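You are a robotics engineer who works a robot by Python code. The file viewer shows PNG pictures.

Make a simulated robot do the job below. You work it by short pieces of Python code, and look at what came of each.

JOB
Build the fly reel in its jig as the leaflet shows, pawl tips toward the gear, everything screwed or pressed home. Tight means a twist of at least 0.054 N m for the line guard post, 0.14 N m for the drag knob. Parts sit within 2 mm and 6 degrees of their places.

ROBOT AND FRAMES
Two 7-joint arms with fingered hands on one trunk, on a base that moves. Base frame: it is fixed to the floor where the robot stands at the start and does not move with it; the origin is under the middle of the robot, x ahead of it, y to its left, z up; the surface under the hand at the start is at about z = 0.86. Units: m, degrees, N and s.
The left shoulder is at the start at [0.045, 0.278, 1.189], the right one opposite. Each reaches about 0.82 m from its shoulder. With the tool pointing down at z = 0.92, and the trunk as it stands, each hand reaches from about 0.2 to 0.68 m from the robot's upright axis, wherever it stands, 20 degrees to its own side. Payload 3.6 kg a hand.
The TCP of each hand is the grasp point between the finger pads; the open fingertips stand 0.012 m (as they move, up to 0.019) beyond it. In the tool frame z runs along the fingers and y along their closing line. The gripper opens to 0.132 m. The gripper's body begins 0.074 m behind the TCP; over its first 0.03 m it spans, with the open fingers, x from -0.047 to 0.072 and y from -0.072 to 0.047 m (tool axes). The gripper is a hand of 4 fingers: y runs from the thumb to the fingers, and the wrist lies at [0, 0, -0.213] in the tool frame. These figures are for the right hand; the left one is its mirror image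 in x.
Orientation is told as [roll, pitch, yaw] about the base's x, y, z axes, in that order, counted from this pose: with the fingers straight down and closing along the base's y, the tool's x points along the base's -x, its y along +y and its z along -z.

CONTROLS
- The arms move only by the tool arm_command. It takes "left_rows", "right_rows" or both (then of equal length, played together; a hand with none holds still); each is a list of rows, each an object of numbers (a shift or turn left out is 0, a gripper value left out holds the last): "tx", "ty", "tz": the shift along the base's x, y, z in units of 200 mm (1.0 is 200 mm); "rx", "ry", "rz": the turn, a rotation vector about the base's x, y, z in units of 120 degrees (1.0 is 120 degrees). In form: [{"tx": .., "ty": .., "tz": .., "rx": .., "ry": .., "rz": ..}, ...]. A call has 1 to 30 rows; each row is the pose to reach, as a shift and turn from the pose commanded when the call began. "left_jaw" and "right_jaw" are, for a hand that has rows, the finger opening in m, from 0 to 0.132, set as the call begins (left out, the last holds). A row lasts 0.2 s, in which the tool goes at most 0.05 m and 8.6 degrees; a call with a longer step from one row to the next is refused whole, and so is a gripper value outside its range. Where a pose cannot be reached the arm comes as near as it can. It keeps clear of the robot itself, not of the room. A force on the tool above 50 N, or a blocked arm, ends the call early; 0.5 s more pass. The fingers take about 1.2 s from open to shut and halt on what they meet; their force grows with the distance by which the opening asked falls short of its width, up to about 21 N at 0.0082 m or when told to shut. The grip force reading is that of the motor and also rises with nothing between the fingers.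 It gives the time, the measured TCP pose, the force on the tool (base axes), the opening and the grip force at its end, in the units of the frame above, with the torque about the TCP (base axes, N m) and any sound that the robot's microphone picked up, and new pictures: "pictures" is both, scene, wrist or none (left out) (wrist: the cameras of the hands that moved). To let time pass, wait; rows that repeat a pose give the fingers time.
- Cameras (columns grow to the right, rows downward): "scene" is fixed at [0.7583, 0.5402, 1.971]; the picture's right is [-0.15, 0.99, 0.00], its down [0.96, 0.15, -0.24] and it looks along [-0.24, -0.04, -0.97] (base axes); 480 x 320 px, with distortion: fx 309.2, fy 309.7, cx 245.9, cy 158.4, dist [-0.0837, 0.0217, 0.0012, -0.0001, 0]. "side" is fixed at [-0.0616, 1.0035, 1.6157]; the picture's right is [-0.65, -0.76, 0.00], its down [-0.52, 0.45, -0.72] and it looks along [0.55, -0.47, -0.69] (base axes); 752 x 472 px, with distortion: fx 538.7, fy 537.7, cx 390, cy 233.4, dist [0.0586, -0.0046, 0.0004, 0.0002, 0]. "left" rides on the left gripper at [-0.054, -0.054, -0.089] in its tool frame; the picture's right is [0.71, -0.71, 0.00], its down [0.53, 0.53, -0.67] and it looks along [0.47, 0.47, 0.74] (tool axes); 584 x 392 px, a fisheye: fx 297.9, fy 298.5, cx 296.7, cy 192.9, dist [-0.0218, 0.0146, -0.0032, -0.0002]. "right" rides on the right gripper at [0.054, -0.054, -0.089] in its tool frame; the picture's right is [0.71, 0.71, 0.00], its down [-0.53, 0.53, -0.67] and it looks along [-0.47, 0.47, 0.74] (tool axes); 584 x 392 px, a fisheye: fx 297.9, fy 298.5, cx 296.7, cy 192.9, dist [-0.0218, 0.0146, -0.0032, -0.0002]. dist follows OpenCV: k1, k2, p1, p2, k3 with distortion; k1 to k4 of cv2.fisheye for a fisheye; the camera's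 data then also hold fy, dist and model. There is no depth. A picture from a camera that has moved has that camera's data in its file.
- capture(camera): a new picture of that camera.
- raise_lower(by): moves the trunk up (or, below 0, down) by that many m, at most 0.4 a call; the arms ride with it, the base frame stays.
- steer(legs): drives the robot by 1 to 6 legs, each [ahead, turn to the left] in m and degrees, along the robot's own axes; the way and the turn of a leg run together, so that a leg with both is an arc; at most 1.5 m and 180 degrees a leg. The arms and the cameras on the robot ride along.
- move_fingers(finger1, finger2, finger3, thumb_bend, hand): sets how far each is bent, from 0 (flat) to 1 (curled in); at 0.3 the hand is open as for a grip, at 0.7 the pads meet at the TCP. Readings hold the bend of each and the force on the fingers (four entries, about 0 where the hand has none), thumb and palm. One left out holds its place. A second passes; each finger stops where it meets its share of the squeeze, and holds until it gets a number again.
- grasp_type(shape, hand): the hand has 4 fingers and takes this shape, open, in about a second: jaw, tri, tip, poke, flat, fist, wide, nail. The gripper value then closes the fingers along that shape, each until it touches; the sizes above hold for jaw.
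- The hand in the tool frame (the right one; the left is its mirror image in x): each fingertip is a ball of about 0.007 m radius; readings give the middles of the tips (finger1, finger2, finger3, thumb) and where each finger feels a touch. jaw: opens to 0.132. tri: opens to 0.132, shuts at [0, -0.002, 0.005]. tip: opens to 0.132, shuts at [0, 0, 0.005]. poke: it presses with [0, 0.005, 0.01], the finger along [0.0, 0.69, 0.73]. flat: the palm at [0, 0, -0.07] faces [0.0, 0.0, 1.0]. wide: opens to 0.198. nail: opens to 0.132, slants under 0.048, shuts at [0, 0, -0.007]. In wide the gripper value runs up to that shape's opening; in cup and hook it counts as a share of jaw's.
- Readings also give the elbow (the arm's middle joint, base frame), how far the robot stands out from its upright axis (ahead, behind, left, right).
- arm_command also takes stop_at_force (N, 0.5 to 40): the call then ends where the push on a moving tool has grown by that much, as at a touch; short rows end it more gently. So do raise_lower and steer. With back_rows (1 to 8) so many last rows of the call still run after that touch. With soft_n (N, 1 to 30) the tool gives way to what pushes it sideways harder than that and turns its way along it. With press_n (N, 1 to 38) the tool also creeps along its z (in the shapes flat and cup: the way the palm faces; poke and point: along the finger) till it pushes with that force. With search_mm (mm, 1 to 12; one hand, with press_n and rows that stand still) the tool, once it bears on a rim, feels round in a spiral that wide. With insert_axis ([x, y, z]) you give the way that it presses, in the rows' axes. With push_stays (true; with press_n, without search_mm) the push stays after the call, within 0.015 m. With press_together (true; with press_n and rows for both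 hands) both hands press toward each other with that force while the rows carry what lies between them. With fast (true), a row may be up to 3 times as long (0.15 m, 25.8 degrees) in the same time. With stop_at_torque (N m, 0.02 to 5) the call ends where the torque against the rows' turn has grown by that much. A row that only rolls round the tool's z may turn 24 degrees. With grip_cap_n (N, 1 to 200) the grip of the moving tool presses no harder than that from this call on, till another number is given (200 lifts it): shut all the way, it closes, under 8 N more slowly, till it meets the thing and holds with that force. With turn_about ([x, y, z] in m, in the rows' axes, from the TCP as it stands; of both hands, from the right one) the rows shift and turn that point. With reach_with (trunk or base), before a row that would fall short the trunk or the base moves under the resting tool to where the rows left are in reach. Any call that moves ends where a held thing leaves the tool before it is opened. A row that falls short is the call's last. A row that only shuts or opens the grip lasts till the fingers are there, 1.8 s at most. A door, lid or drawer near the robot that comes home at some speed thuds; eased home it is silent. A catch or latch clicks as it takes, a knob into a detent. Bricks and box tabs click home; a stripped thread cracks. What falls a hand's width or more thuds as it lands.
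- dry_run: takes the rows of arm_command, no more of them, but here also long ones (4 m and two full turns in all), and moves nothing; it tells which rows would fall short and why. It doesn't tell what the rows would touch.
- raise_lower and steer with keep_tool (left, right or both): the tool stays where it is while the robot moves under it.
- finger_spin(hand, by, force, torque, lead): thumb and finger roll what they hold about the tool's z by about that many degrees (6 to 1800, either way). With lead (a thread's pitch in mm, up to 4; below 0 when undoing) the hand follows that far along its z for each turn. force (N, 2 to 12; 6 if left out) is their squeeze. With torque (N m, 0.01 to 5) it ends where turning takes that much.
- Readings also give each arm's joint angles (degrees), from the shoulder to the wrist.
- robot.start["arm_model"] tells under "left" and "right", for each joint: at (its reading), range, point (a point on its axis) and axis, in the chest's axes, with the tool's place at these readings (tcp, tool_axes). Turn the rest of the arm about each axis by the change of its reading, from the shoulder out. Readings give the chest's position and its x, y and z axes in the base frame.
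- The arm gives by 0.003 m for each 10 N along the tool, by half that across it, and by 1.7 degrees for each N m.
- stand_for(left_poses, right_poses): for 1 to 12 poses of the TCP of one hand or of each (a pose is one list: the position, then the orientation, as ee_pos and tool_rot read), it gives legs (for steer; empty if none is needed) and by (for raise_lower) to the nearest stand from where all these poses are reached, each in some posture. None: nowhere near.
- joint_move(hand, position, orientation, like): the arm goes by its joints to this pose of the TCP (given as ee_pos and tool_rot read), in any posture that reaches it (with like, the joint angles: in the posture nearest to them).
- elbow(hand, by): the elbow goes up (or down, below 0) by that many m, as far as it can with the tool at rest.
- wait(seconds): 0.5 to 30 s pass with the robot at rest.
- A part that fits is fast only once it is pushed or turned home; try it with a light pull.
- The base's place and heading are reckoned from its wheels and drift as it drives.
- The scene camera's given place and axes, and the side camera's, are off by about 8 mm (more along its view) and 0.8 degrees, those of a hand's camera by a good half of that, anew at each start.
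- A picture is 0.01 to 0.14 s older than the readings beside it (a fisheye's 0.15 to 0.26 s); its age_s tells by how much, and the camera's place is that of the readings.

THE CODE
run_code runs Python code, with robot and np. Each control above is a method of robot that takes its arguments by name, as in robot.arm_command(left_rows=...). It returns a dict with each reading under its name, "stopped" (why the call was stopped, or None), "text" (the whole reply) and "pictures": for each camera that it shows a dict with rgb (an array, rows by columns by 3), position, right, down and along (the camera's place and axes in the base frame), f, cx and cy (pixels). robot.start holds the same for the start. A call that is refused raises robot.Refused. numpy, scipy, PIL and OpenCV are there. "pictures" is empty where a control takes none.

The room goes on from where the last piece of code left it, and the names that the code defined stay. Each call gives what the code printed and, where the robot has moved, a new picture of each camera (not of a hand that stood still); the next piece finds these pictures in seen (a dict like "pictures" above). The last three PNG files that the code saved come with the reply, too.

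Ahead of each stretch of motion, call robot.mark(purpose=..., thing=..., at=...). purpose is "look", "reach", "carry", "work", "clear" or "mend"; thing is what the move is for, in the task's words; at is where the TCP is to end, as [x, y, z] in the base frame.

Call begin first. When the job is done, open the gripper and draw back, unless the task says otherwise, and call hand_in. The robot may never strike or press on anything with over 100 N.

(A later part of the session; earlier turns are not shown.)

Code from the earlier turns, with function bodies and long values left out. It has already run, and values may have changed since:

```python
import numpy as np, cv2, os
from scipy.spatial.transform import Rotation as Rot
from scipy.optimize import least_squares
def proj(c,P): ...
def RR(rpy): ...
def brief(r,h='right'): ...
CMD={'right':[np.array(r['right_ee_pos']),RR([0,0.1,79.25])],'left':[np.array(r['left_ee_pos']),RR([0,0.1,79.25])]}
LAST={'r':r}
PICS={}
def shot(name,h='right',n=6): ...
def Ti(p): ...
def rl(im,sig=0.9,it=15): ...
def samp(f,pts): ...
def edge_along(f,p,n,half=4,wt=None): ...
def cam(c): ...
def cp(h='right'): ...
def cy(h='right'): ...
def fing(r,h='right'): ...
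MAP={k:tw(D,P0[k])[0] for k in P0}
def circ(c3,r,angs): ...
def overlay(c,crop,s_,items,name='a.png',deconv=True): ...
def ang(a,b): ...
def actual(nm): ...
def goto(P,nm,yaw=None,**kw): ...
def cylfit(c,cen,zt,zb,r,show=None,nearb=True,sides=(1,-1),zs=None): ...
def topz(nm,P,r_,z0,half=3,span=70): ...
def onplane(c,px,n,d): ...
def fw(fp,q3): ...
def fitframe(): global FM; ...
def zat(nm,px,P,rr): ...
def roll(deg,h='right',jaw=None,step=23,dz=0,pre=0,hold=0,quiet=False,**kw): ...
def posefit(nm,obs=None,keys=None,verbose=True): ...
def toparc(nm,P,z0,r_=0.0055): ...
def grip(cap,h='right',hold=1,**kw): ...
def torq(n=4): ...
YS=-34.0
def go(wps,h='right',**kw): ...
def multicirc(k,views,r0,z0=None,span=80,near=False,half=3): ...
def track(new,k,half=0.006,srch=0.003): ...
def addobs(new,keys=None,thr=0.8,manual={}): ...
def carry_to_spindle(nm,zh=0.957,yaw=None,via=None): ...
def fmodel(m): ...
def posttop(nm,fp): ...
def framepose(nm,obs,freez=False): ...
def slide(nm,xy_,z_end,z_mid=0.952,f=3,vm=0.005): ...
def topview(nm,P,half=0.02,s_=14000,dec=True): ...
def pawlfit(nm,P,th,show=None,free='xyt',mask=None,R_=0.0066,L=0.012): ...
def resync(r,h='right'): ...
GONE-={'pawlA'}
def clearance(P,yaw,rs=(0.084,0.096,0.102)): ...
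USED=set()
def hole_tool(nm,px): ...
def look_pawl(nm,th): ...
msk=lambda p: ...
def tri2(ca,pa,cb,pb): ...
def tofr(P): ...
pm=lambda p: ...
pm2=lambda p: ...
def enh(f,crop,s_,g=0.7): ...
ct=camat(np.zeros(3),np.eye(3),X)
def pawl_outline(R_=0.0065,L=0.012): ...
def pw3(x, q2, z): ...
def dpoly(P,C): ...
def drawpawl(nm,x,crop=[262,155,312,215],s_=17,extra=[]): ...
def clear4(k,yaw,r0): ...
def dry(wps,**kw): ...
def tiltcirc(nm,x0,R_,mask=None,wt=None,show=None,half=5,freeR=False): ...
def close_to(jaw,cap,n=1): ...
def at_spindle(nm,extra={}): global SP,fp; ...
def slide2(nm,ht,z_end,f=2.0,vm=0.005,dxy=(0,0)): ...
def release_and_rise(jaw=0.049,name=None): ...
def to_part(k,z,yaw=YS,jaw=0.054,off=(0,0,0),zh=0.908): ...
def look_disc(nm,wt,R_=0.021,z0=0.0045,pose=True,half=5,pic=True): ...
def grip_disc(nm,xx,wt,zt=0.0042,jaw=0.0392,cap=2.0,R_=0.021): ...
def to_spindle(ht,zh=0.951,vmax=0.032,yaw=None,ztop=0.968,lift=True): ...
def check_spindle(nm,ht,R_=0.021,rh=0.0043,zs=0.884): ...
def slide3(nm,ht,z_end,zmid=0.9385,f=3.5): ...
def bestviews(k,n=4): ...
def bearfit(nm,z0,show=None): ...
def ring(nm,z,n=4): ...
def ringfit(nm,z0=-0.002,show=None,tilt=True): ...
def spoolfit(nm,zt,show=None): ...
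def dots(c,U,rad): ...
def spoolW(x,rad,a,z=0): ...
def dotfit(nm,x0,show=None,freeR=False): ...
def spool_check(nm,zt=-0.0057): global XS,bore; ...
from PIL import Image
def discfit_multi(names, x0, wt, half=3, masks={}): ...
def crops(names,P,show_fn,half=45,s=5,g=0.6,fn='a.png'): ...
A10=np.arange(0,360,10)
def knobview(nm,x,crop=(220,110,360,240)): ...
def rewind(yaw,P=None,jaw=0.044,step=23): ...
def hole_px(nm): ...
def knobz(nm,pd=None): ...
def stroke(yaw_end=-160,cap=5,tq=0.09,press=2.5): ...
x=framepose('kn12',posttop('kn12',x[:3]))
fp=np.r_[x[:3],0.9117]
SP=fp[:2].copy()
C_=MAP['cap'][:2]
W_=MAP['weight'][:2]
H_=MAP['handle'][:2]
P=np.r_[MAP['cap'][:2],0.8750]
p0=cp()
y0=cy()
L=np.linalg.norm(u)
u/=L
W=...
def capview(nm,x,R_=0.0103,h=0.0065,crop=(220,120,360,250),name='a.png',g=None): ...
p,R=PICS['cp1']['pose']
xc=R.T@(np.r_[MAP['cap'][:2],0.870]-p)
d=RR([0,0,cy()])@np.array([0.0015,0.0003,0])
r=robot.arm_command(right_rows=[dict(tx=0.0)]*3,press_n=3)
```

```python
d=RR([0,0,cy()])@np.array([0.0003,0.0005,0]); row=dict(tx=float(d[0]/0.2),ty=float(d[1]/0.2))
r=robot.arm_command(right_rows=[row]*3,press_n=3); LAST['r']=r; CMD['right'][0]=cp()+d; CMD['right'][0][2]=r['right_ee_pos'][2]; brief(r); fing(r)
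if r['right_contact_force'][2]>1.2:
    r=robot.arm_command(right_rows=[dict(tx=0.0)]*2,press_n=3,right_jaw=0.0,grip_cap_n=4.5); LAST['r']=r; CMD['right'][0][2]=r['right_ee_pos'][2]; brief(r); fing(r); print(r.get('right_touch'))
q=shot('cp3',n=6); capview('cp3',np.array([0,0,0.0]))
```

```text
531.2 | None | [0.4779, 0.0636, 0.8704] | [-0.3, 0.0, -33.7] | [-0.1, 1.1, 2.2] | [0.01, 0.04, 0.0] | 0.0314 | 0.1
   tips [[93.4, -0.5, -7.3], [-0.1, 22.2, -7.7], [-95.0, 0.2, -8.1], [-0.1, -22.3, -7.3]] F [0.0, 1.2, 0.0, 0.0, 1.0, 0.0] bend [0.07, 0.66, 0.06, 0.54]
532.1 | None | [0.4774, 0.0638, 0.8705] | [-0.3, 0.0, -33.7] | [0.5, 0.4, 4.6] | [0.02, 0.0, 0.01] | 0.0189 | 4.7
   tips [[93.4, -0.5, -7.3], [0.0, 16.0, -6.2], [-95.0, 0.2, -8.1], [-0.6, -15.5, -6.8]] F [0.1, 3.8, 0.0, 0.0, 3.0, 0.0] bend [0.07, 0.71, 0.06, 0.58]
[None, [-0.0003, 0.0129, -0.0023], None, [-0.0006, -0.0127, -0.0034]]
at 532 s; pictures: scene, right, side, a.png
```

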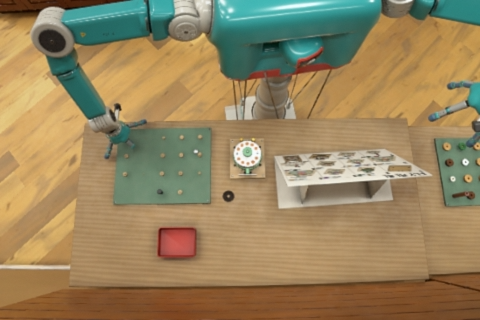

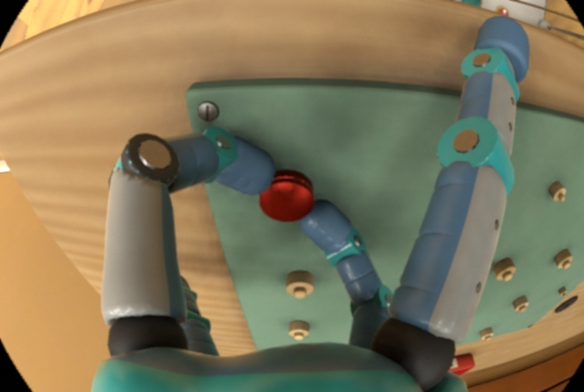

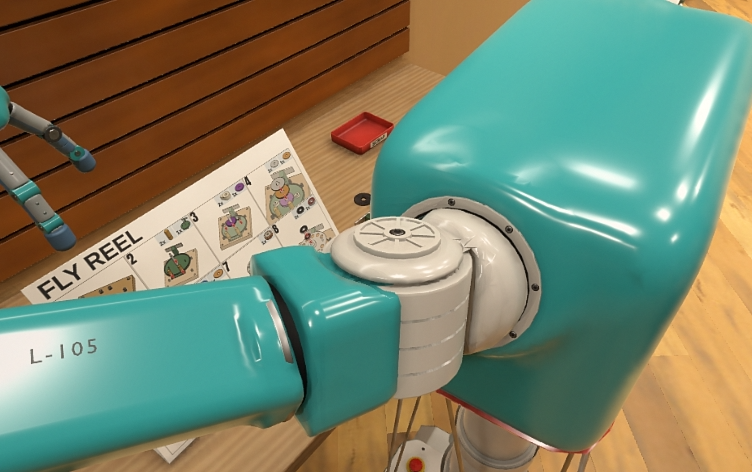

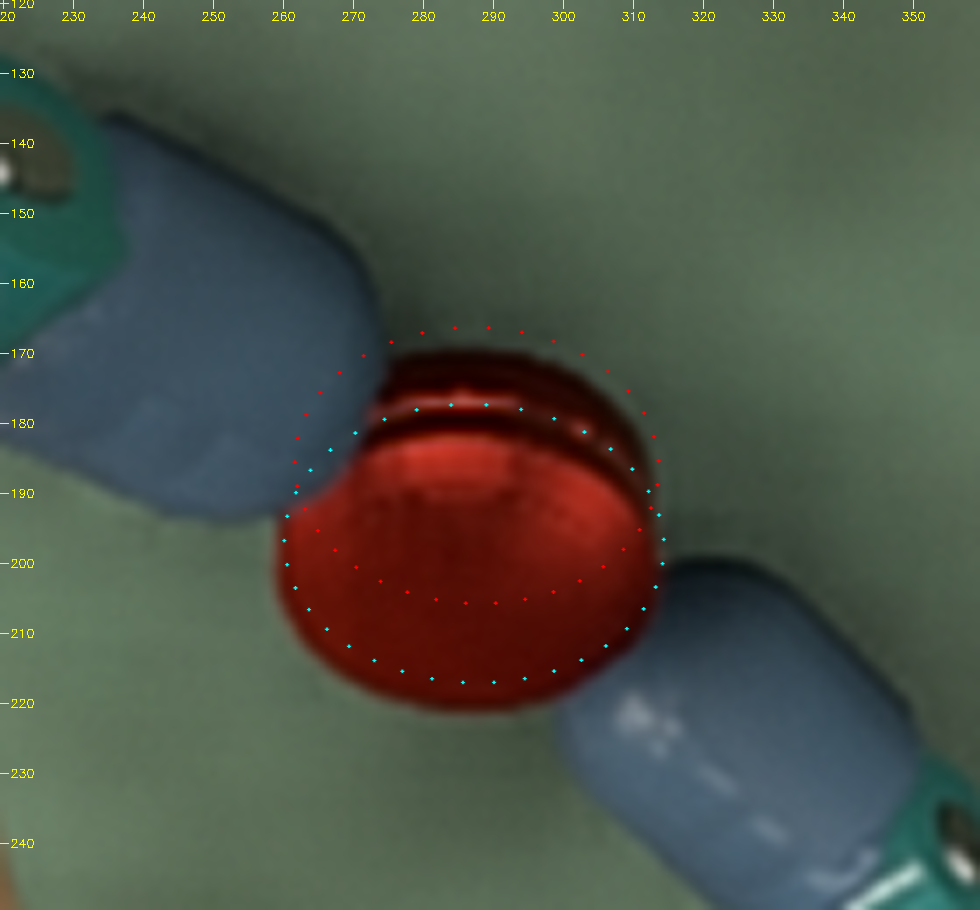

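```python
robot.mark(purpose='carry',thing='red cap',at=[float(SP[0]),float(SP[1]),0.942])
r=go([(cp()+[0,0,0.02],cy())],vmax=0.006,hold=1); fing(r); print(r.get('right_touch'))
q=shot('cp4',n=6); capview('cp4',np.array([0,0,0.0]))
```

```text
533.5 | None | [0.4789, 0.064, 0.8876] | [-0.3, 0.1, -33.7] | [0.5, -0.1, 0.3] | [0.01, -0.03, 0.0] | 0.0191 | 4.6
   meas-cmd mm [ 1.9 -2.2 -2.9] elbow [0.3515, 0.0263, 1.3597] q [8.7, 104.4, -70.8, 107.5, 87.2, -27.0, -26.9]
    ["right joints allow a turn about the tool's z of: [200.0, -140.0]"]
   tips [[82.0, 0.0, 1.1], [0.2, 15.0, -7.7], [-87.7, -0.8, -2.2], [-0.6, -15.5, -6.8]] F [0.1, 2.8, 0.1, 0.0, 2.8, 0.1] bend [0.21, 0.71, 0.15, 0.58]
[None, [-0.001, 0.0099, -0.0061], None, [0.001, -0.0107, -0.0058]]
at 534 s; pictures: scene, right, side, a.png
```

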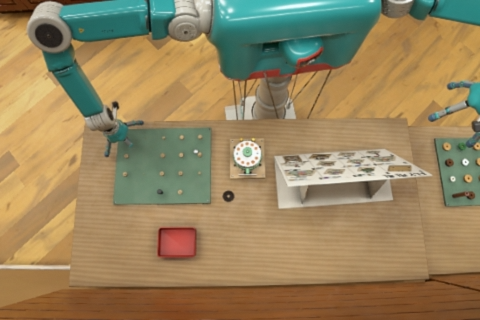

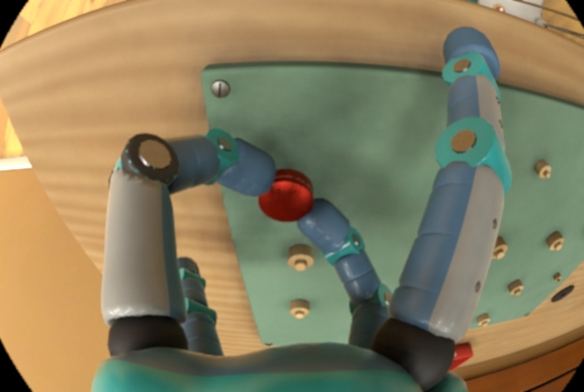

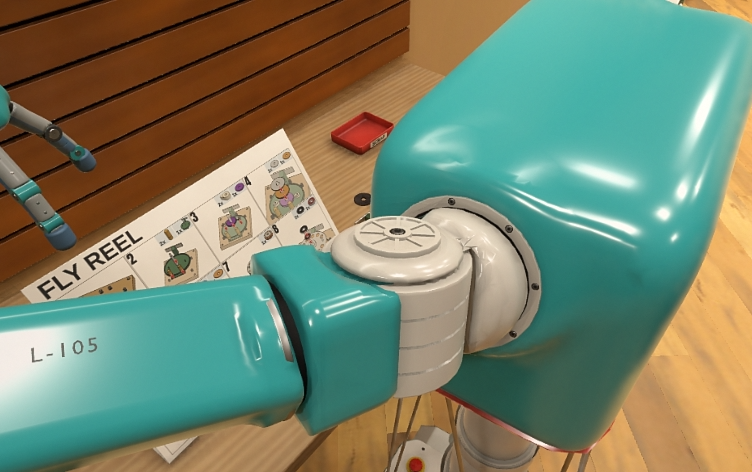

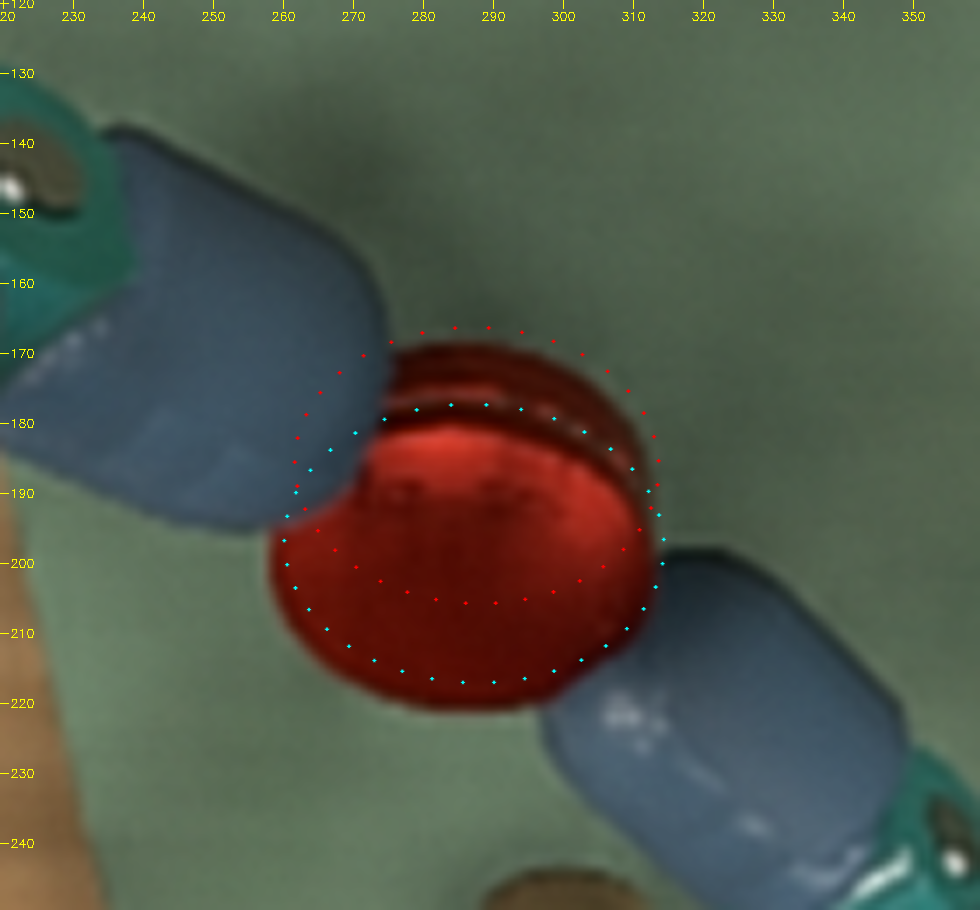

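```python
GONE.add('cap'); USED.add('cap')
ht=np.array([-0.0009,-0.0002,-0.0006]); OFFJ=np.array([0.0,0.0,0])
r=to_spindle(ht,zh=0.9555,vmax=0.028,ztop=0.970,lift=False); fing(r)
p,R=at_spindle('cp5'); print('cap - boss',np.round((p+R@ht-np.r_[SP,0.9448])*1000,2),'actual-cmd',np.round((p-cp())*1000,2))
c=cam('cp5'); overlay(c,np.array([220,105,360,235]),7,[(proj(ct,circ(ht,0.0103,A10)),proj(c,circ(np.r_[SP,0.9408],0.016,A10)),proj(c,circ(np.r_[SP,0.9408],0.0056,A10)))]);
```

```text
537.9 | None | [0.4639, 0.5202, 0.9525] | [-0.5, 0.0, -33.7] | [0.6, -0.3, -0.9] | [0.02, 0.01, 0.0] | 0.0186 | 4.5
   meas-cmd mm [ 0.3 -1.2 -3. ] elbow [0.5057, 0.2358, 1.1556] q [45.3, 42.5, -65.9, 125.6, 58.4, -95.6, 47.2]
    ["right joints allow a turn about the tool's z of: [140.0, -270.0]"]
   tips [[82.0, 0.0, 1.1], [0.2, 15.0, -7.7], [-87.7, -0.8, -2.2], [-0.6, -15.5, -6.8]] F [0.0, 2.8, 0.1, 0.0, 2.6, 0.0] bend [0.21, 0.71, 0.14, 0.58]
cp5 pose [0.4631 0.5185 0.9532] [ -0.36   0.11 -33.7 ] dp [-0.6 -1.4 -0.1] n 7 err {'jscrNL': 0.1, 'jscrNR': 0.3, 'pinNL': 0.3, 'pinNR': 0.4, 'jscrFL': 0.2, 'peg4': 0.3, 'peg3': 0.6}
frame [0.4646 0.5214] 10.18 postz 0.9117 [ 0.4  0.  -0.4 -0. ]
cap - boss [-0.92 -3.54  9.  ] actual-cmd [-0.49 -2.86 -2.3 ]
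at 538 s; pictures: scene, right, side, a.png
```

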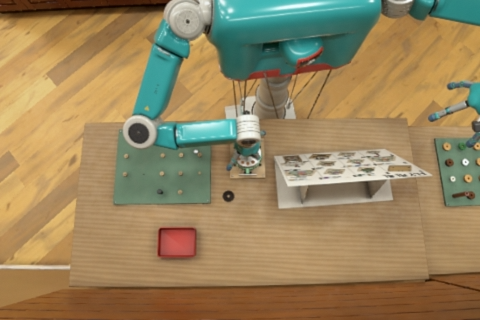

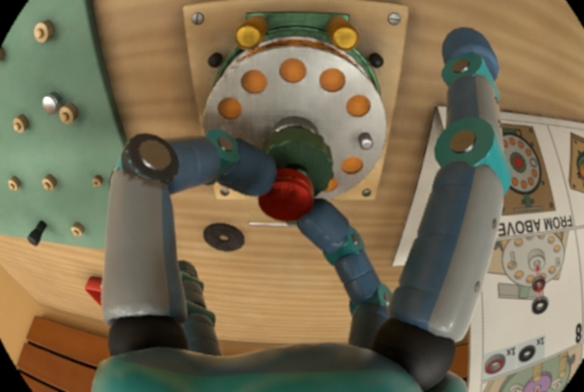

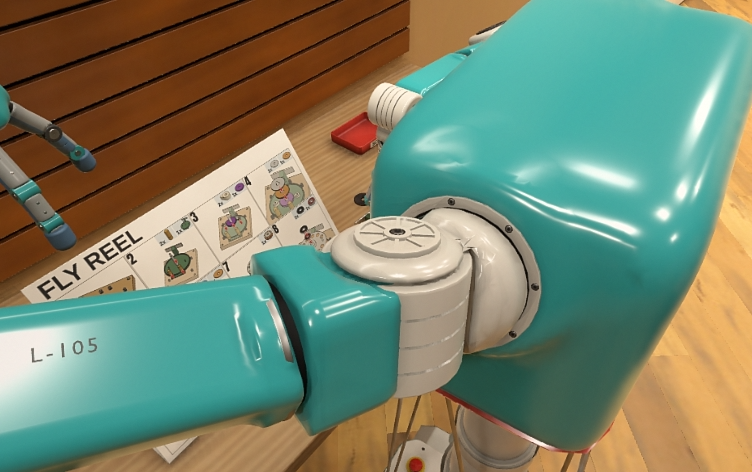

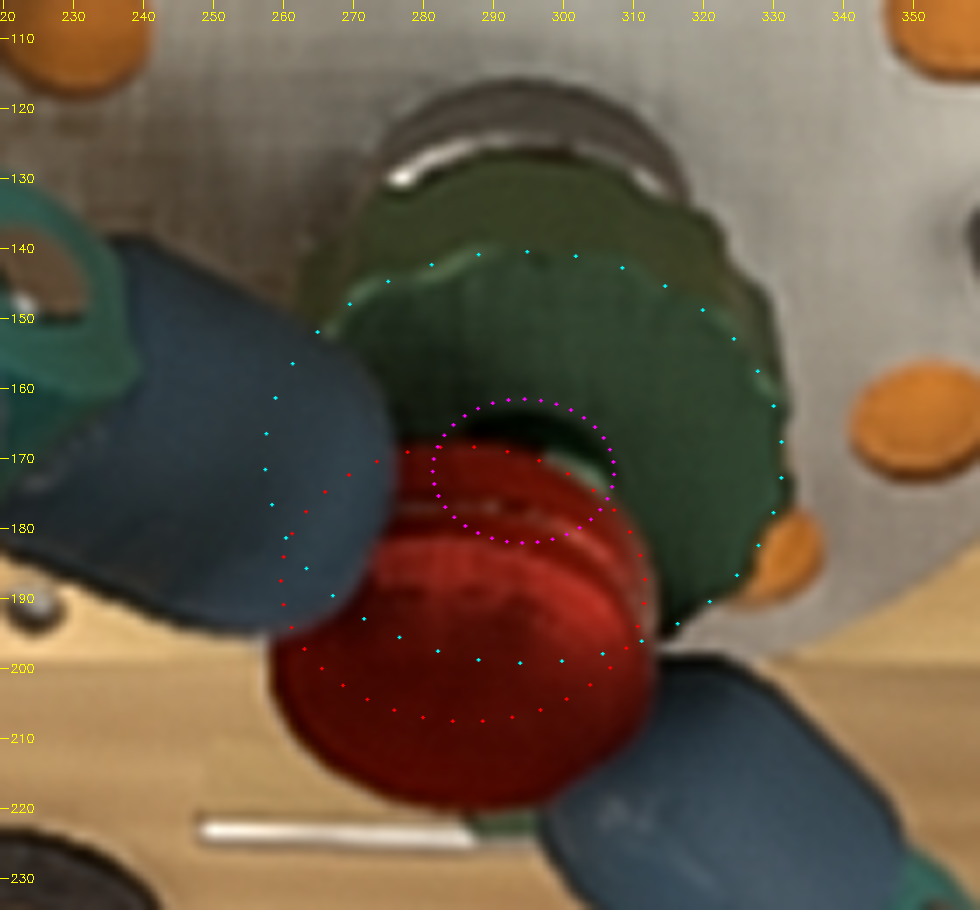

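```python
from scipy.spatial import ConvexHull
def rev_pts(x,shape):
    Rb,hs,Re,he,ce=shape; a=np.radians(np.arange(0,360,5)); P=[]
    prof=[(Rb-0.0004,0),(Rb,0.0004),(Rb,hs)]+[(Re*np.cos(t),he+ce*np.sin(t)) for t in np.radians(np.arange(-40,90,12))]
    for r_,h in prof: P.append(np.c_[r_*np.cos(a),r_*np.sin(a),-h+0*a])
    P=np.vstack(P); piv=np.array([0,0,-he])
    return x[:3]+piv+(P-piv)@Rot.from_rotvec([x[3],x[4],0]).as_matrix().T
def sil_edges(nm,x,shape,wt,okfn,half=4):
    u=proj(ct,rev_pts(x,shape)); f=PICS[nm]['f32']; a=np.radians(np.arange(0,360,5)); N=np.c_[np.cos(a),np.sin(a)]
    p=u[np.argmax(u@N.T,axis=0)]; E=[edge_along(f,q_,n_,half,wt) for q_,n_ in zip(p,N)]; e=np.array([k[0] for k in E])
    ok=okfn(samp(f,e+N*3),e); return e[ok],N[ok]
def sil_res(x,shape,e,N): return (proj(ct,rev_pts(x,shape))@N.T).max(0)-(e*N).sum(1)
notblue=lambda o,e:(o[:,2]<o[:,1]*1.05)
WRG=np.array([-0.3,1.0,0.3])
shape=np.array([0.0103,0.0045,0.0103,0.0068,0.003]); X0={'cp1':np.array([0.0019,0.0009,0.0061,0,0]),'cp2':np.array([0.0005,0.001,0.0,0,0])}
for it in range(3):
    D={n:sil_edges(n,X0[n],shape,WRG,notblue,4 if it==0 else 2) for n in X0}
    def f(y): return np.r_[np.concatenate([sil_res(np.r_[y[5+2*i:7+2*i],X0[n][2],0,0],y[:5],*D[n]) for i,n in enumerate(X0)])/0.2,(y[1]-0.0045)/0.0002,(y[4]-0.003)/0.001]
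    o=least_squares(f,np.r_[shape,X0['cp1'][:2],X0['cp2'][:2]],loss='soft_l1',x_scale=0.001); shape=o.x[:5]; X0['cp1'][:2]=o.x[5:7]; X0['cp2'][:2]=o.x[7:9]
print(np.round(o.x*1000,2),np.median(abs(o.fun))*0.2); CAPS=shape.copy()
def capfit(nm,x0,shape,wt=WRG,okfn=notblue,show=None,ym=-0.0002):
    x=np.array(x0,float)
    for it in range(3):
        e,N=sil_edges(nm,x,shape,wt,okfn,4 if it==0 else 2)
        o=least_squares(lambda y:np.r_[sil_res(y,shape,e,N)/0.2,y[3]/0.03,y[4]/0.15,(y[1]-ym)/0.0004],x,loss='soft_l1',x_scale=[0.001]*3+[0.05]*2); x=o.x
    print(nm,np.round(x[:3]*1000,2),'tilt',np.round(np.degrees(x[3:]),1),'res',round(float(np.median(abs(o.fun)))*0.2,2),len(e))
    if show is not None:
        u=proj(ct,rev_pts(x,shape)); show.append((e,u[ConvexHull(u).vertices]))
    return x
for nm in ['cp3','cp4','cp5']:
    show=[]; xcap=capfit(nm,[-0.0009,-0.0002,-0.0006,0,0],CAPS,show=show)
overlay(cam('cp5'),np.array([240,150,335,235]),10,show);
```

```text
[10.21  4.5  10.25  7.25  2.38  2.28  0.75  0.8   0.88] 0.0725182853918831
cp3 [-0.26 -0.21 -1.28] tilt [-0.1 -0.1] res 0.05 44
cp4 [ 0.01 -0.87 -1.68] tilt [-2.  -0.2] res 0.05 45
cp5 [-0.66 -0.66  0.51] tilt [-7.8 -8.7] res 0.3 50
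at 538 s; pictures: a.png
```

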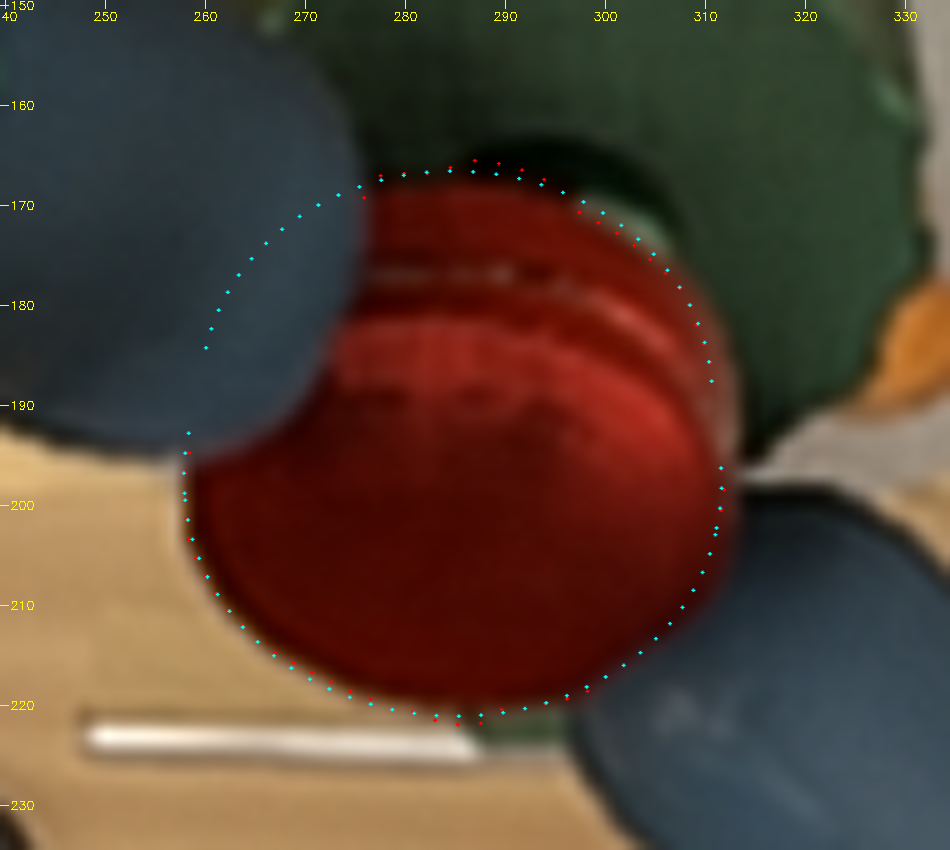

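```python
ims=[]
for nm in ['cp3','cp4','cp5']:
    f=rl(PICS[nm]['f32'])[160:228,252:322].astype(np.float32)
    im=cv2.resize((255*(f/255).clip(0,1)**0.6).astype(np.uint8),None,fx=7,fy=7,interpolation=cv2.INTER_CUBIC)
    for yy in range(160,228,10): cv2.line(im,(0,(yy-160)*7+3),(12,(yy-160)*7+3),(255,255,0),1)
    u=proj(ct,rev_pts(np.array([-0.0004,-0.0004,-0.0012,0,0]),CAPS)); 
    for a in np.r_[u[ConvexHull(u).vertices],proj(ct,circ(np.array([-0.0004,-0.0004,-0.0012-0.0045]),0.0099,np.arange(-120,30,8)))]: cv2.circle(im,(int((a[0]-252+0.5)*7),int((a[1]-160+0.5)*7)),1,(0,255,255),-1)
    ims.append(im)
Image.fromarray(np.hstack(ims)).save('a.png')
# linear-light edges
for nm in ['cp3','cp4','cp5']:
    f=PICS[nm]['f32']; lin=255*(f.clip(0,255)/255)**2.2
    PICS[nm+'L']=dict(PICS[nm]); PICS[nm+'L']['f32']=lin.astype(np.float32); PICS[nm+'L'].pop('pose',None)
    capfit(nm+'L',[-0.0004,-0.0004,-0.0012,0,0],CAPS,wt=np.array([-0.35,1,0]))
    del PICS[nm+'L']
```

```text
cp3L [ 1.16 -1.49 -3.28] tilt [-0.4 -0.9] res 0.07 45
cp4L [ 1.23 -1.95 -3.44] tilt [-2.  -1.1] res 0.07 44
cp5L [-0.11 -1.14 -1.65] tilt [-3.1 -1.5] res 0.14 47
at 538 s; pictures: a.png
```

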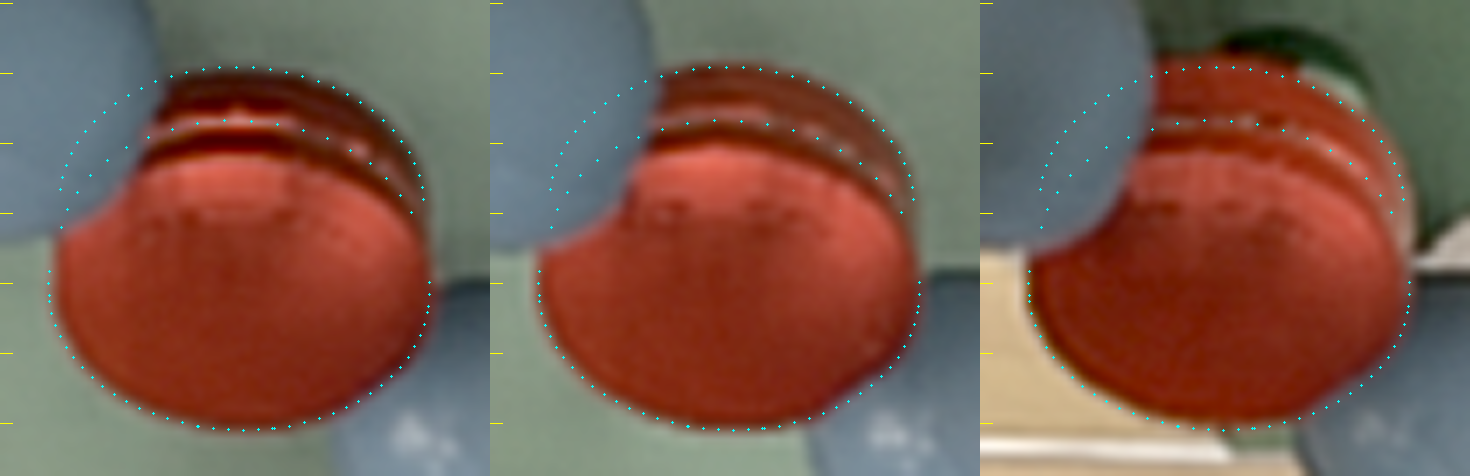

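```python
ht=np.array([-0.0004,-0.0005,-0.0012]); KB=SP+[0.0002,0.0005]
d=np.r_[KB,0.948]-(p+R@ht); print(d*1000)
c0=cp(); d[1]-=0.0005; d[2]-=0.0005
r=go([(c0+d*[1,1,0.4],cy()),(c0+d,cy())],vmax=0.003,hold=2)
p,R=at_spindle('cp6'); print('cap - boss',np.round((p+R@ht-np.r_[KB,0.9448])*1000,2),'actual-cmd',np.round((p-cp())*1000,2))
c=cam('cp6'); overlay(c,np.array([220,105,360,235]),7,[(proj(ct,circ(ht,0.0103,A10)),proj(c,circ(np.r_[KB,0.9408],0.016,A10)),proj(c,circ(np.r_[KB,0.9408],0.0056,A10)))]);
```

```text
[ 1.6967  4.0141 -6.399 ]
539.3 | None | [0.4652, 0.5228, 0.9464] | [-0.3, 0.1, -33.7] | [0.7, -0.4, 1.4] | [0.02, -0.04, -0.03] | 0.0186 | 4.4
   meas-cmd mm [-0.1 -2.1 -2.2] elbow [0.5069, 0.2373, 1.1521] q [45.1, 41.8, -66.4, 124.1, 57.6, -94.9, 46.5]
    ["right joints allow a turn about the tool's z of: [140.0, -270.0]"]
cp6 pose [0.4654 0.5227 0.9462] [ -0.22   0.11 -33.66] dp [ 0.2 -0.8 -0.6] n 8 err {'jscrNL': 0.1, 'jscrNR': 0.4, 'pinNL': 0.3, 'pinNR': 0.4, 'jscrFL': 0.4, 'jscrFR': 0.1, 'peg4': 0.5, 'peg3': 0.7}
frame [0.4646 0.5214] 10.2 postz 0.9117 [ 0.3 -0.  -0.3 -0. ]
cap - boss [0.62 0.11 2.56] actual-cmd [ 0.14 -2.25 -2.44]
at 539 s; pictures: scene, right, side, a.png
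```

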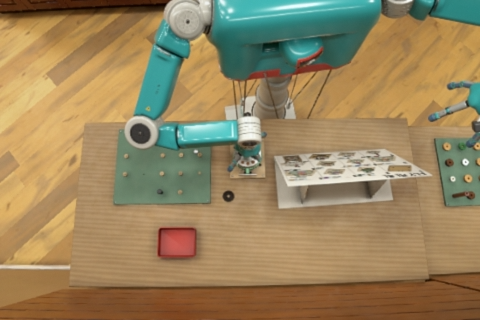

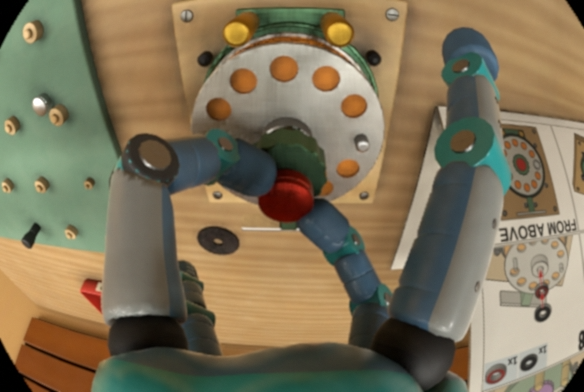

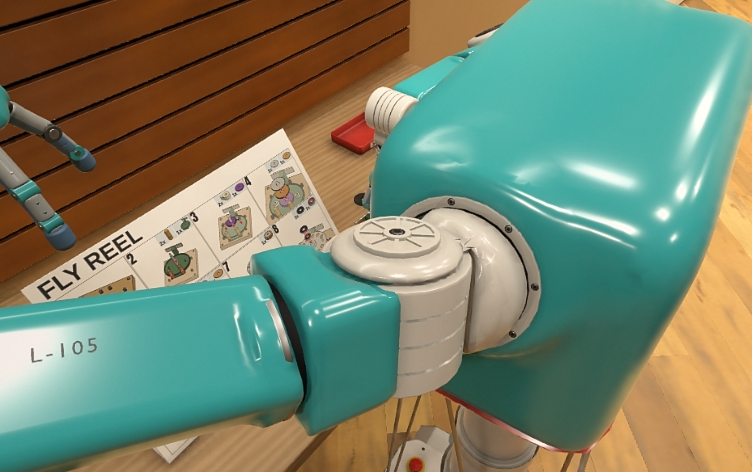

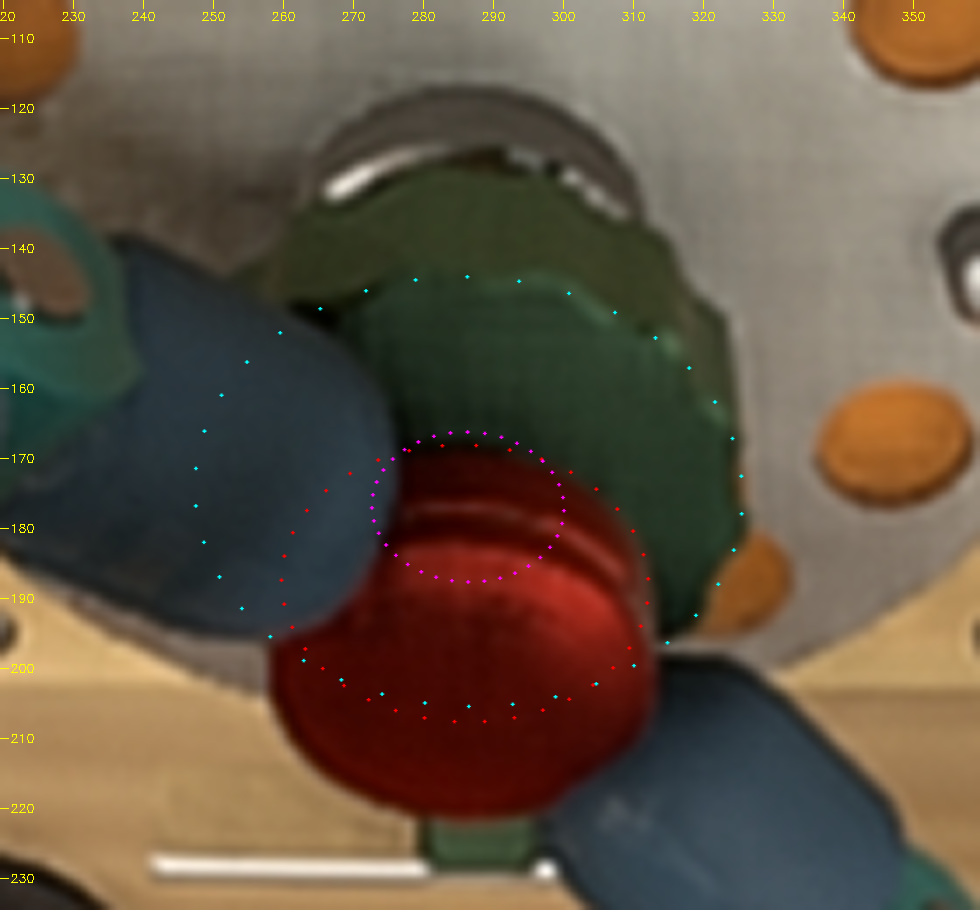

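```python
c0=cp(); d=np.array([-0.0005,-0.0002,0])
r=go([(c0+d+[0,0,-0.0007],cy()),(c0+d+[0,0,-0.0075],cy())],vmax=0.0012,stop_at_force=3); fing(r); print(r.get('right_touch'))
p,R=at_spindle('cp7'); print('cap - boss',np.round((p+R@ht-np.r_[KB,0.9448])*1000,2),'actual-cmd',np.round((p-cp())*1000,2))
c=cam('cp7'); overlay(c,np.array([220,105,360,235]),7,[(proj(ct,circ(ht,0.0103,A10)),proj(c,circ(np.r_[KB,0.9408],0.016,A10)),proj(c,circ(np.r_[KB,0.9408],0.0056,A10)))]);
```

```text
541.7 | stopped in row 8 (right hand): the force on the tool changed by as much as was asked; the commanded pose now lies on the row's line, as far along as the tool got | [0.4651, 0.5223, 0.9412] | [-0.4, 0.2, -33.8] | [0.0, -0.5, 3.0] | [-0.01, 0.03, -0.01] | 0.0196 | 4.1
   meas-cmd mm [ 0.3 -2.4  0.1] elbow [0.5037, 0.2381, 1.1496] q [44.7, 41.6, -66.8, 123.6, 56.9, -94.4, 46.3]
    ["right joints allow a turn about the tool's z of: [140.0, -270.0]", "stopped in row 8 (right hand): the force on the tool changed by as much as was asked; the commanded pose now lies on the row's line, as far along as the tool got"]
   tips [[82.0, 0.0, 1.1], [0.2, 15.0, -7.7], [-87.7, -0.8, -2.2], [0.6, -14.6, -8.1]] F [0.0, 3.8, 0.0, 0.1, 3.4, 0.1] bend [0.21, 0.71, 0.14, 0.58]
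[None, [-0.0013, 0.0109, -0.009], None, [0.0014, -0.0099, -0.0075]]
cp7 pose [0.4648 0.5226 0.9407] [ -0.29   0.16 -33.68] dp [-0.1  0.3 -0.4] n 8 err {'jscrNL': 0.1, 'jscrNR': 0.3, 'pinNL': 0.4, 'pinNR': 0.2, 'jscrFL': 0.1, 'jscrFR': 0.1, 'peg4': 0.5, 'peg3': 0.5}
frame [0.4647 0.5214] 10.23 postz 0.9117 [ 0.3 -0.  -0.2 -0. ]
cap - boss [ 0.01  0.08 -2.87] actual-cmd [-0.31  0.34 -0.47]
at 542 s; pictures: scene, right, side, a.png
```

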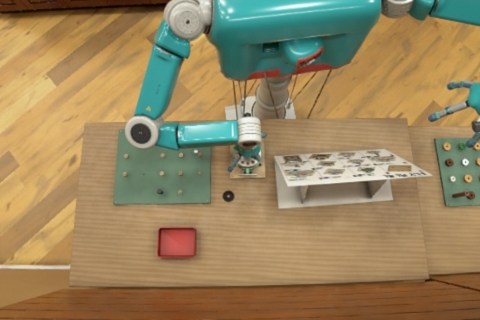

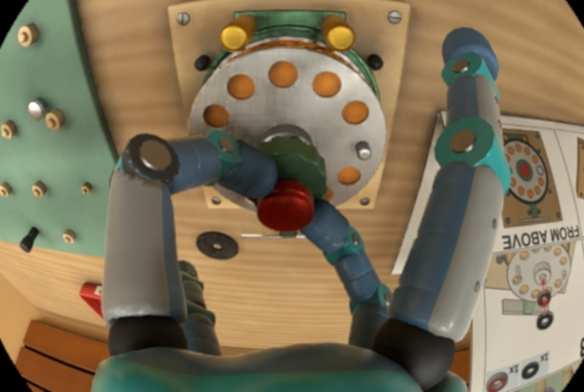

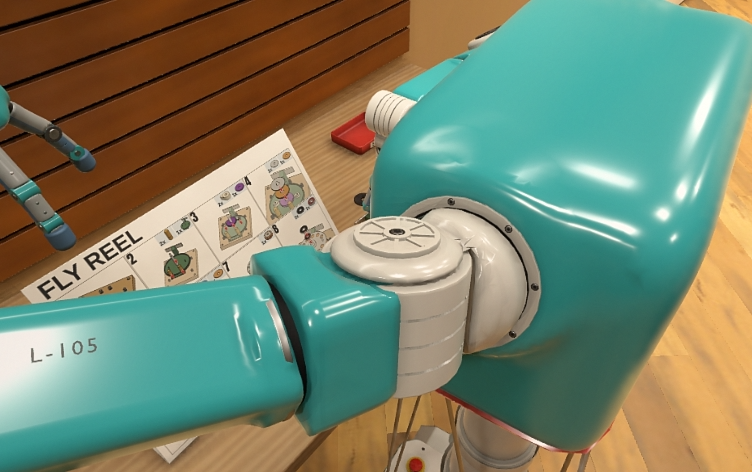

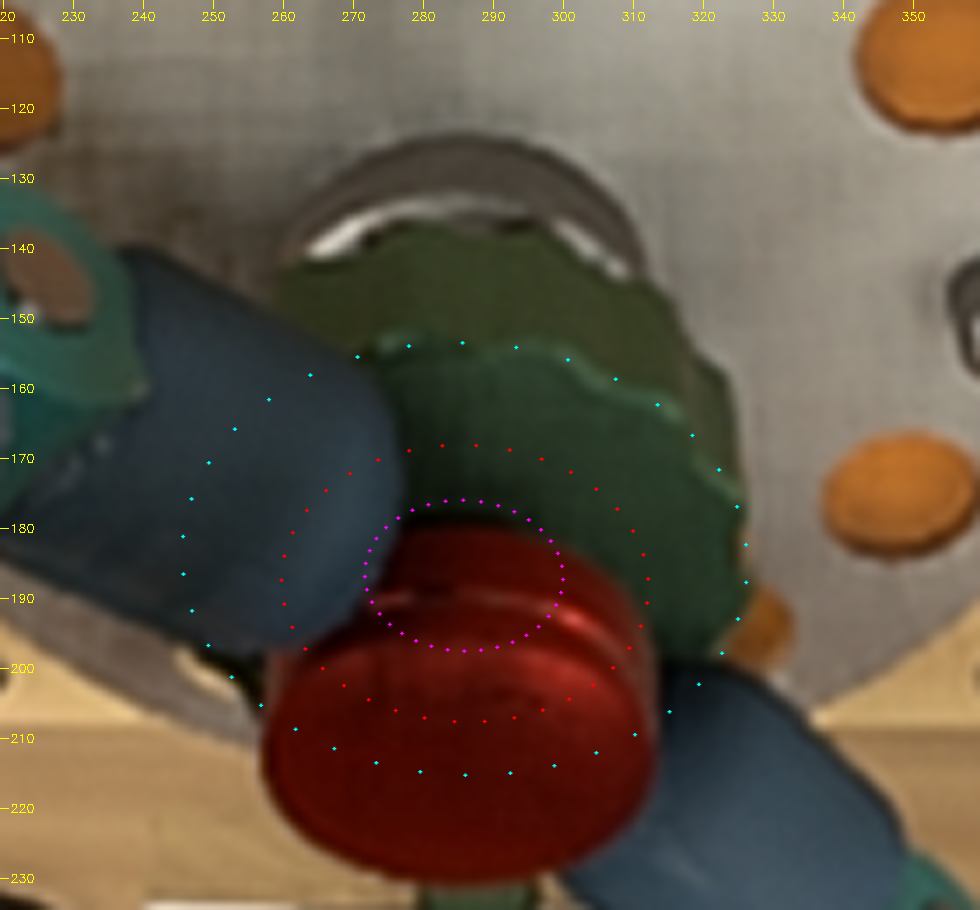

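```python
def lin_pic(nm):
    PICS['_L']=dict(PICS[nm]); PICS['_L']['f32']=(255*(PICS[nm]['f32'].clip(0,255)/255)**1.6).astype(np.float32); return '_L'
p,R=PICS['cp7']['pose']
e,N=sil_edges(lin_pic('cp7'),np.array([-0.0004,-0.0005,-0.0065,0,0]),CAPS,np.array([-0.35,1,0]),notblue,4)
for zb in (0.943,0.944,0.945,0.946,0.947,0.948):
    zt=(R.T@(np.r_[KB,zb]-p))[2]
    o=least_squares(lambda y:sil_res(np.r_[y,zt,0,0],CAPS,e,N),[0,0],loss='soft_l1',f_scale=0.3,x_scale=0.001)
    print(zb,np.round(o.x*1000,2),np.round((p+R@np.r_[o.x,zt]-np.r_[KB,zb])*1000,2),round(float(np.mean(abs(o.fun))),2))
show=[]; x_=capfit('_L',[-0.0004,-0.0005,-0.0065,0,0],CAPS,wt=np.array([-0.35,1,0]),show=show,ym=0.0); del PICS['_L']
overlay(cam('cp7'),np.array([240,160,335,245]),10,show);
# the knob on the mat: heights of face and boss
c=cam('kn1'); KM=(PICS['kn1']['pose'][0]+PICS['kn1']['pose'][1]@np.array([0.0015,0.0009,0]))[:2]
crops(['kn1','pwB1','beB1','ckB1'],np.r_[KM,0.882],lambda:[(circ(np.r_[KM,0.882],0.0056,A10),(255,0,0)),(circ(np.r_[KM,0.886],0.0052,A10),(0,255,255)),(circ(np.r_[KM,0.882],0.016,A10),(255,255,0))],half=42,s=7,fn='b.png')
```

```text
0.943 [-3.94  1.71] [ 4.19 -0.04 -0.02] 1.37
0.944 [-3.27  1.27] [ 3.39 -0.03 -0.02] 1.08
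0.945 [-2.59  0.82] [ 2.57 -0.02 -0.01] 0.78
0.946 [-1.88  0.28] [ 1.69 -0.08 -0.01] 0.48
0.947 [-1.12 -0.37] [ 0.71 -0.19 -0.  ] 0.33
0.948 [-0.33 -1.08] [-0.34 -0.34  0.  ] 0.41
_L [-0.86 -0.34 -6.73] tilt [2.4 0.5] res 0.13 45
at 542 s; pictures: a.png, b.png
```

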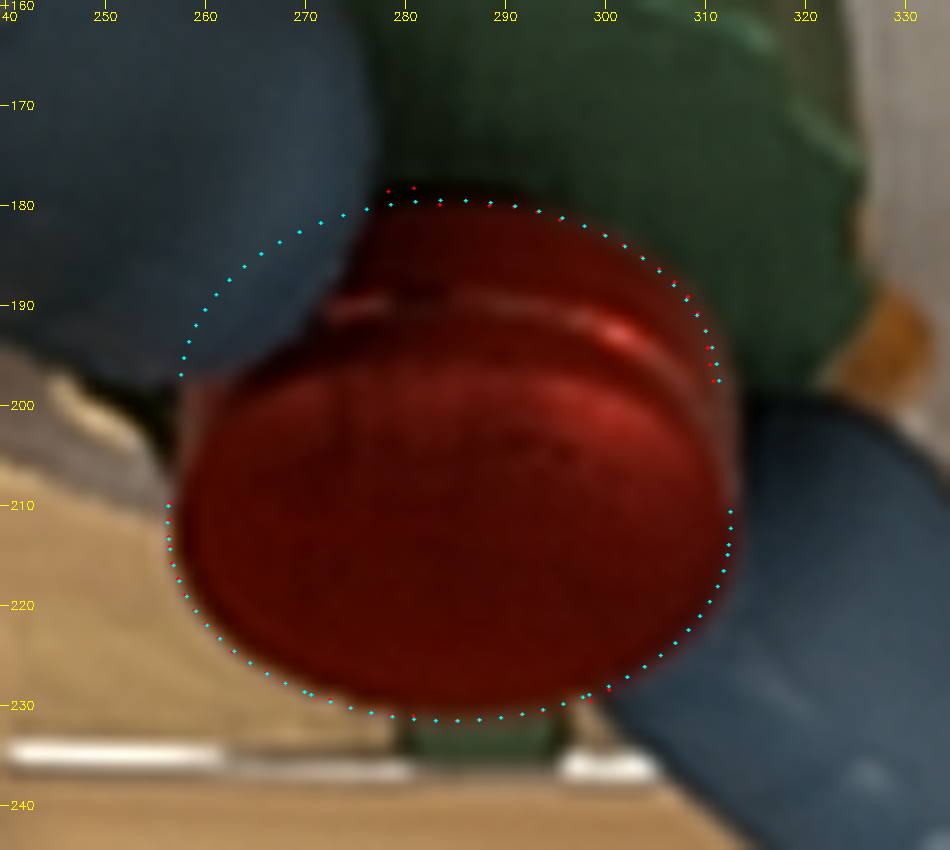

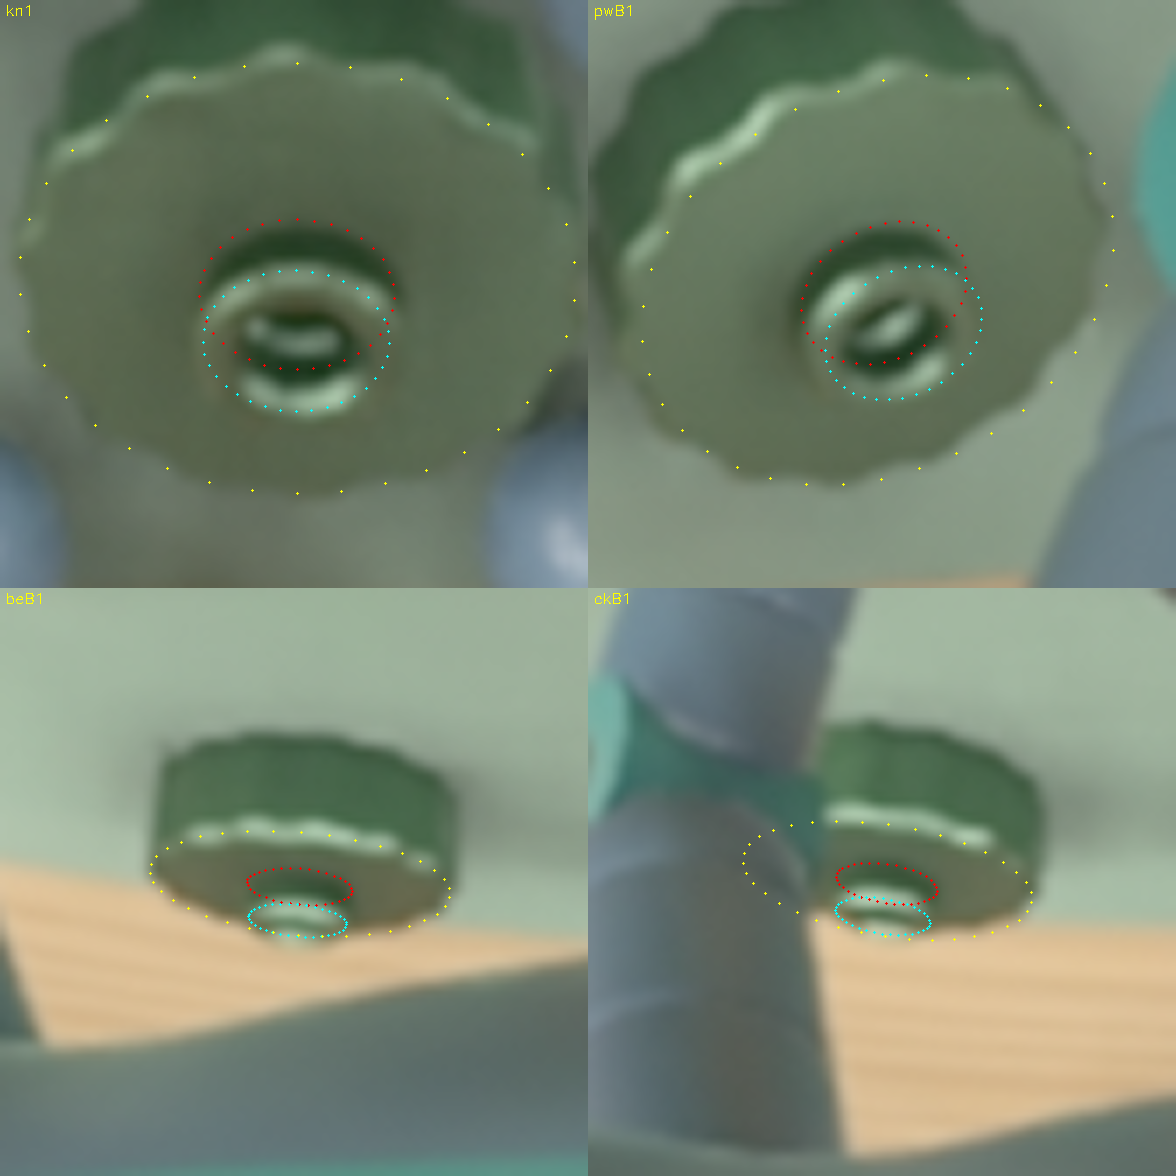

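```python
def rev_w(P,shape):
    Q=rev_pts(np.zeros(5),shape); return np.array(P)+Q*[1,1,-1]
names=['postA3','postA2','postA1','beA1','bl1','beB1','beB4','cp1','cp2']
C={n:cam(n) for n in names}; y=np.r_[0.4775,0.064,0.871,CAPS]
for it in range(4):
    D={}
    for n,c in C.items():
        u=proj(c,rev_w(y[:3],y[3:])); f=c['f32']; a=np.radians(np.arange(0,360,10)); N=np.c_[np.cos(a),np.sin(a)]; pp=u[np.argmax(u@N.T,axis=0)]
        ok=(pp[:,1]>7)&(pp[:,0]>7); pp=pp[ok]; N=N[ok]
        e=np.array([edge_along(f,q_,n_,5 if it<2 else 2,WRG)[0] for q_,n_ in zip(pp,N)]); o_=samp(f,e+3*N); ok=(o_[:,1]>o_[:,0]*1.08)&(o_[:,1]>o_[:,2]); D[n]=(e[ok],N[ok])
    def fr(v):
        y=v[:8]; off=v[8:].reshape(-1,3)
        return np.r_[np.concatenate([((proj(C[n],rev_w(y[:3]+off[i],y[3:]))@N.T).max(0)-(e*N).sum(1))/0.25 for i,(n,(e,N)) in enumerate(D.items())])/3,off.ravel()/0.0005,(y[4]-0.0045)/0.0002]
    o=least_squares(fr,np.r_[y,np.zeros(3*len(names))],x_scale=0.001,loss='soft_l1'); y=o.x[:8]
print(np.round(y*1000,2)); print(np.round(o.x[8:].reshape(-1,3)*1000,1))
for nm in PICS:
    if PICS[nm].get('hand')=='right':
        try: c=cam(nm)
        except Exception: continue
        u=proj(c,np.r_[y[:2],0.873])[0]; v=np.r_[y[:2],0.873]-c['position']; el=np.degrees(np.arcsin(-v[2]/np.linalg.norm(v)))
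        if 10<u[0]<574 and 10<u[1]<330 and el<32 and np.linalg.norm(v)<0.36 and v@c['along']>0: print(nm,np.round(u),round(el),round(np.linalg.norm(v),2),end=' | ')
sd=seen['side']['rgb']; Image.fromarray(cv2.resize(PICS['leaf']['f32'][0:110,260:470].clip(0,255).astype(np.uint8)[::-1,::-1],None,fx=6,fy=6,interpolation=cv2.INTER_CUBIC)).save('a.png')
print(); print([ (n,PICS[n].get('hand')) for n in list(PICS)[:8]])
```

```text
[478.11  64.74 870.08  10.23   4.5   10.4    7.32   1.86]
[[-0.  -0.1 -0. ]
 [-0.  -0.   0. ]
 [-0.1 -0.2 -0. ]
 [-0.  -0.6  0.7]
 [-0.   0.   0.1]
 [ 0.7  0.1  0.2]
 [ 0.4  0.2  0. ]
 [-0.4  0.2 -0.5]
 [-0.2  0.4 -0.4]]
beA2 [ 74. 206.] 31 0.17 | beA3 [ 76. 208.] 31 0.17 | 
[('drv', 'right'), ('leaf', 'right'), ('frame1', 'right'), ('frame2', 'right'), ('frame2b', 'right'), ('frame3', 'right'), ('jig1', 'right'), ('jig2', 'right')]
at 542 s; pictures: a.png
```

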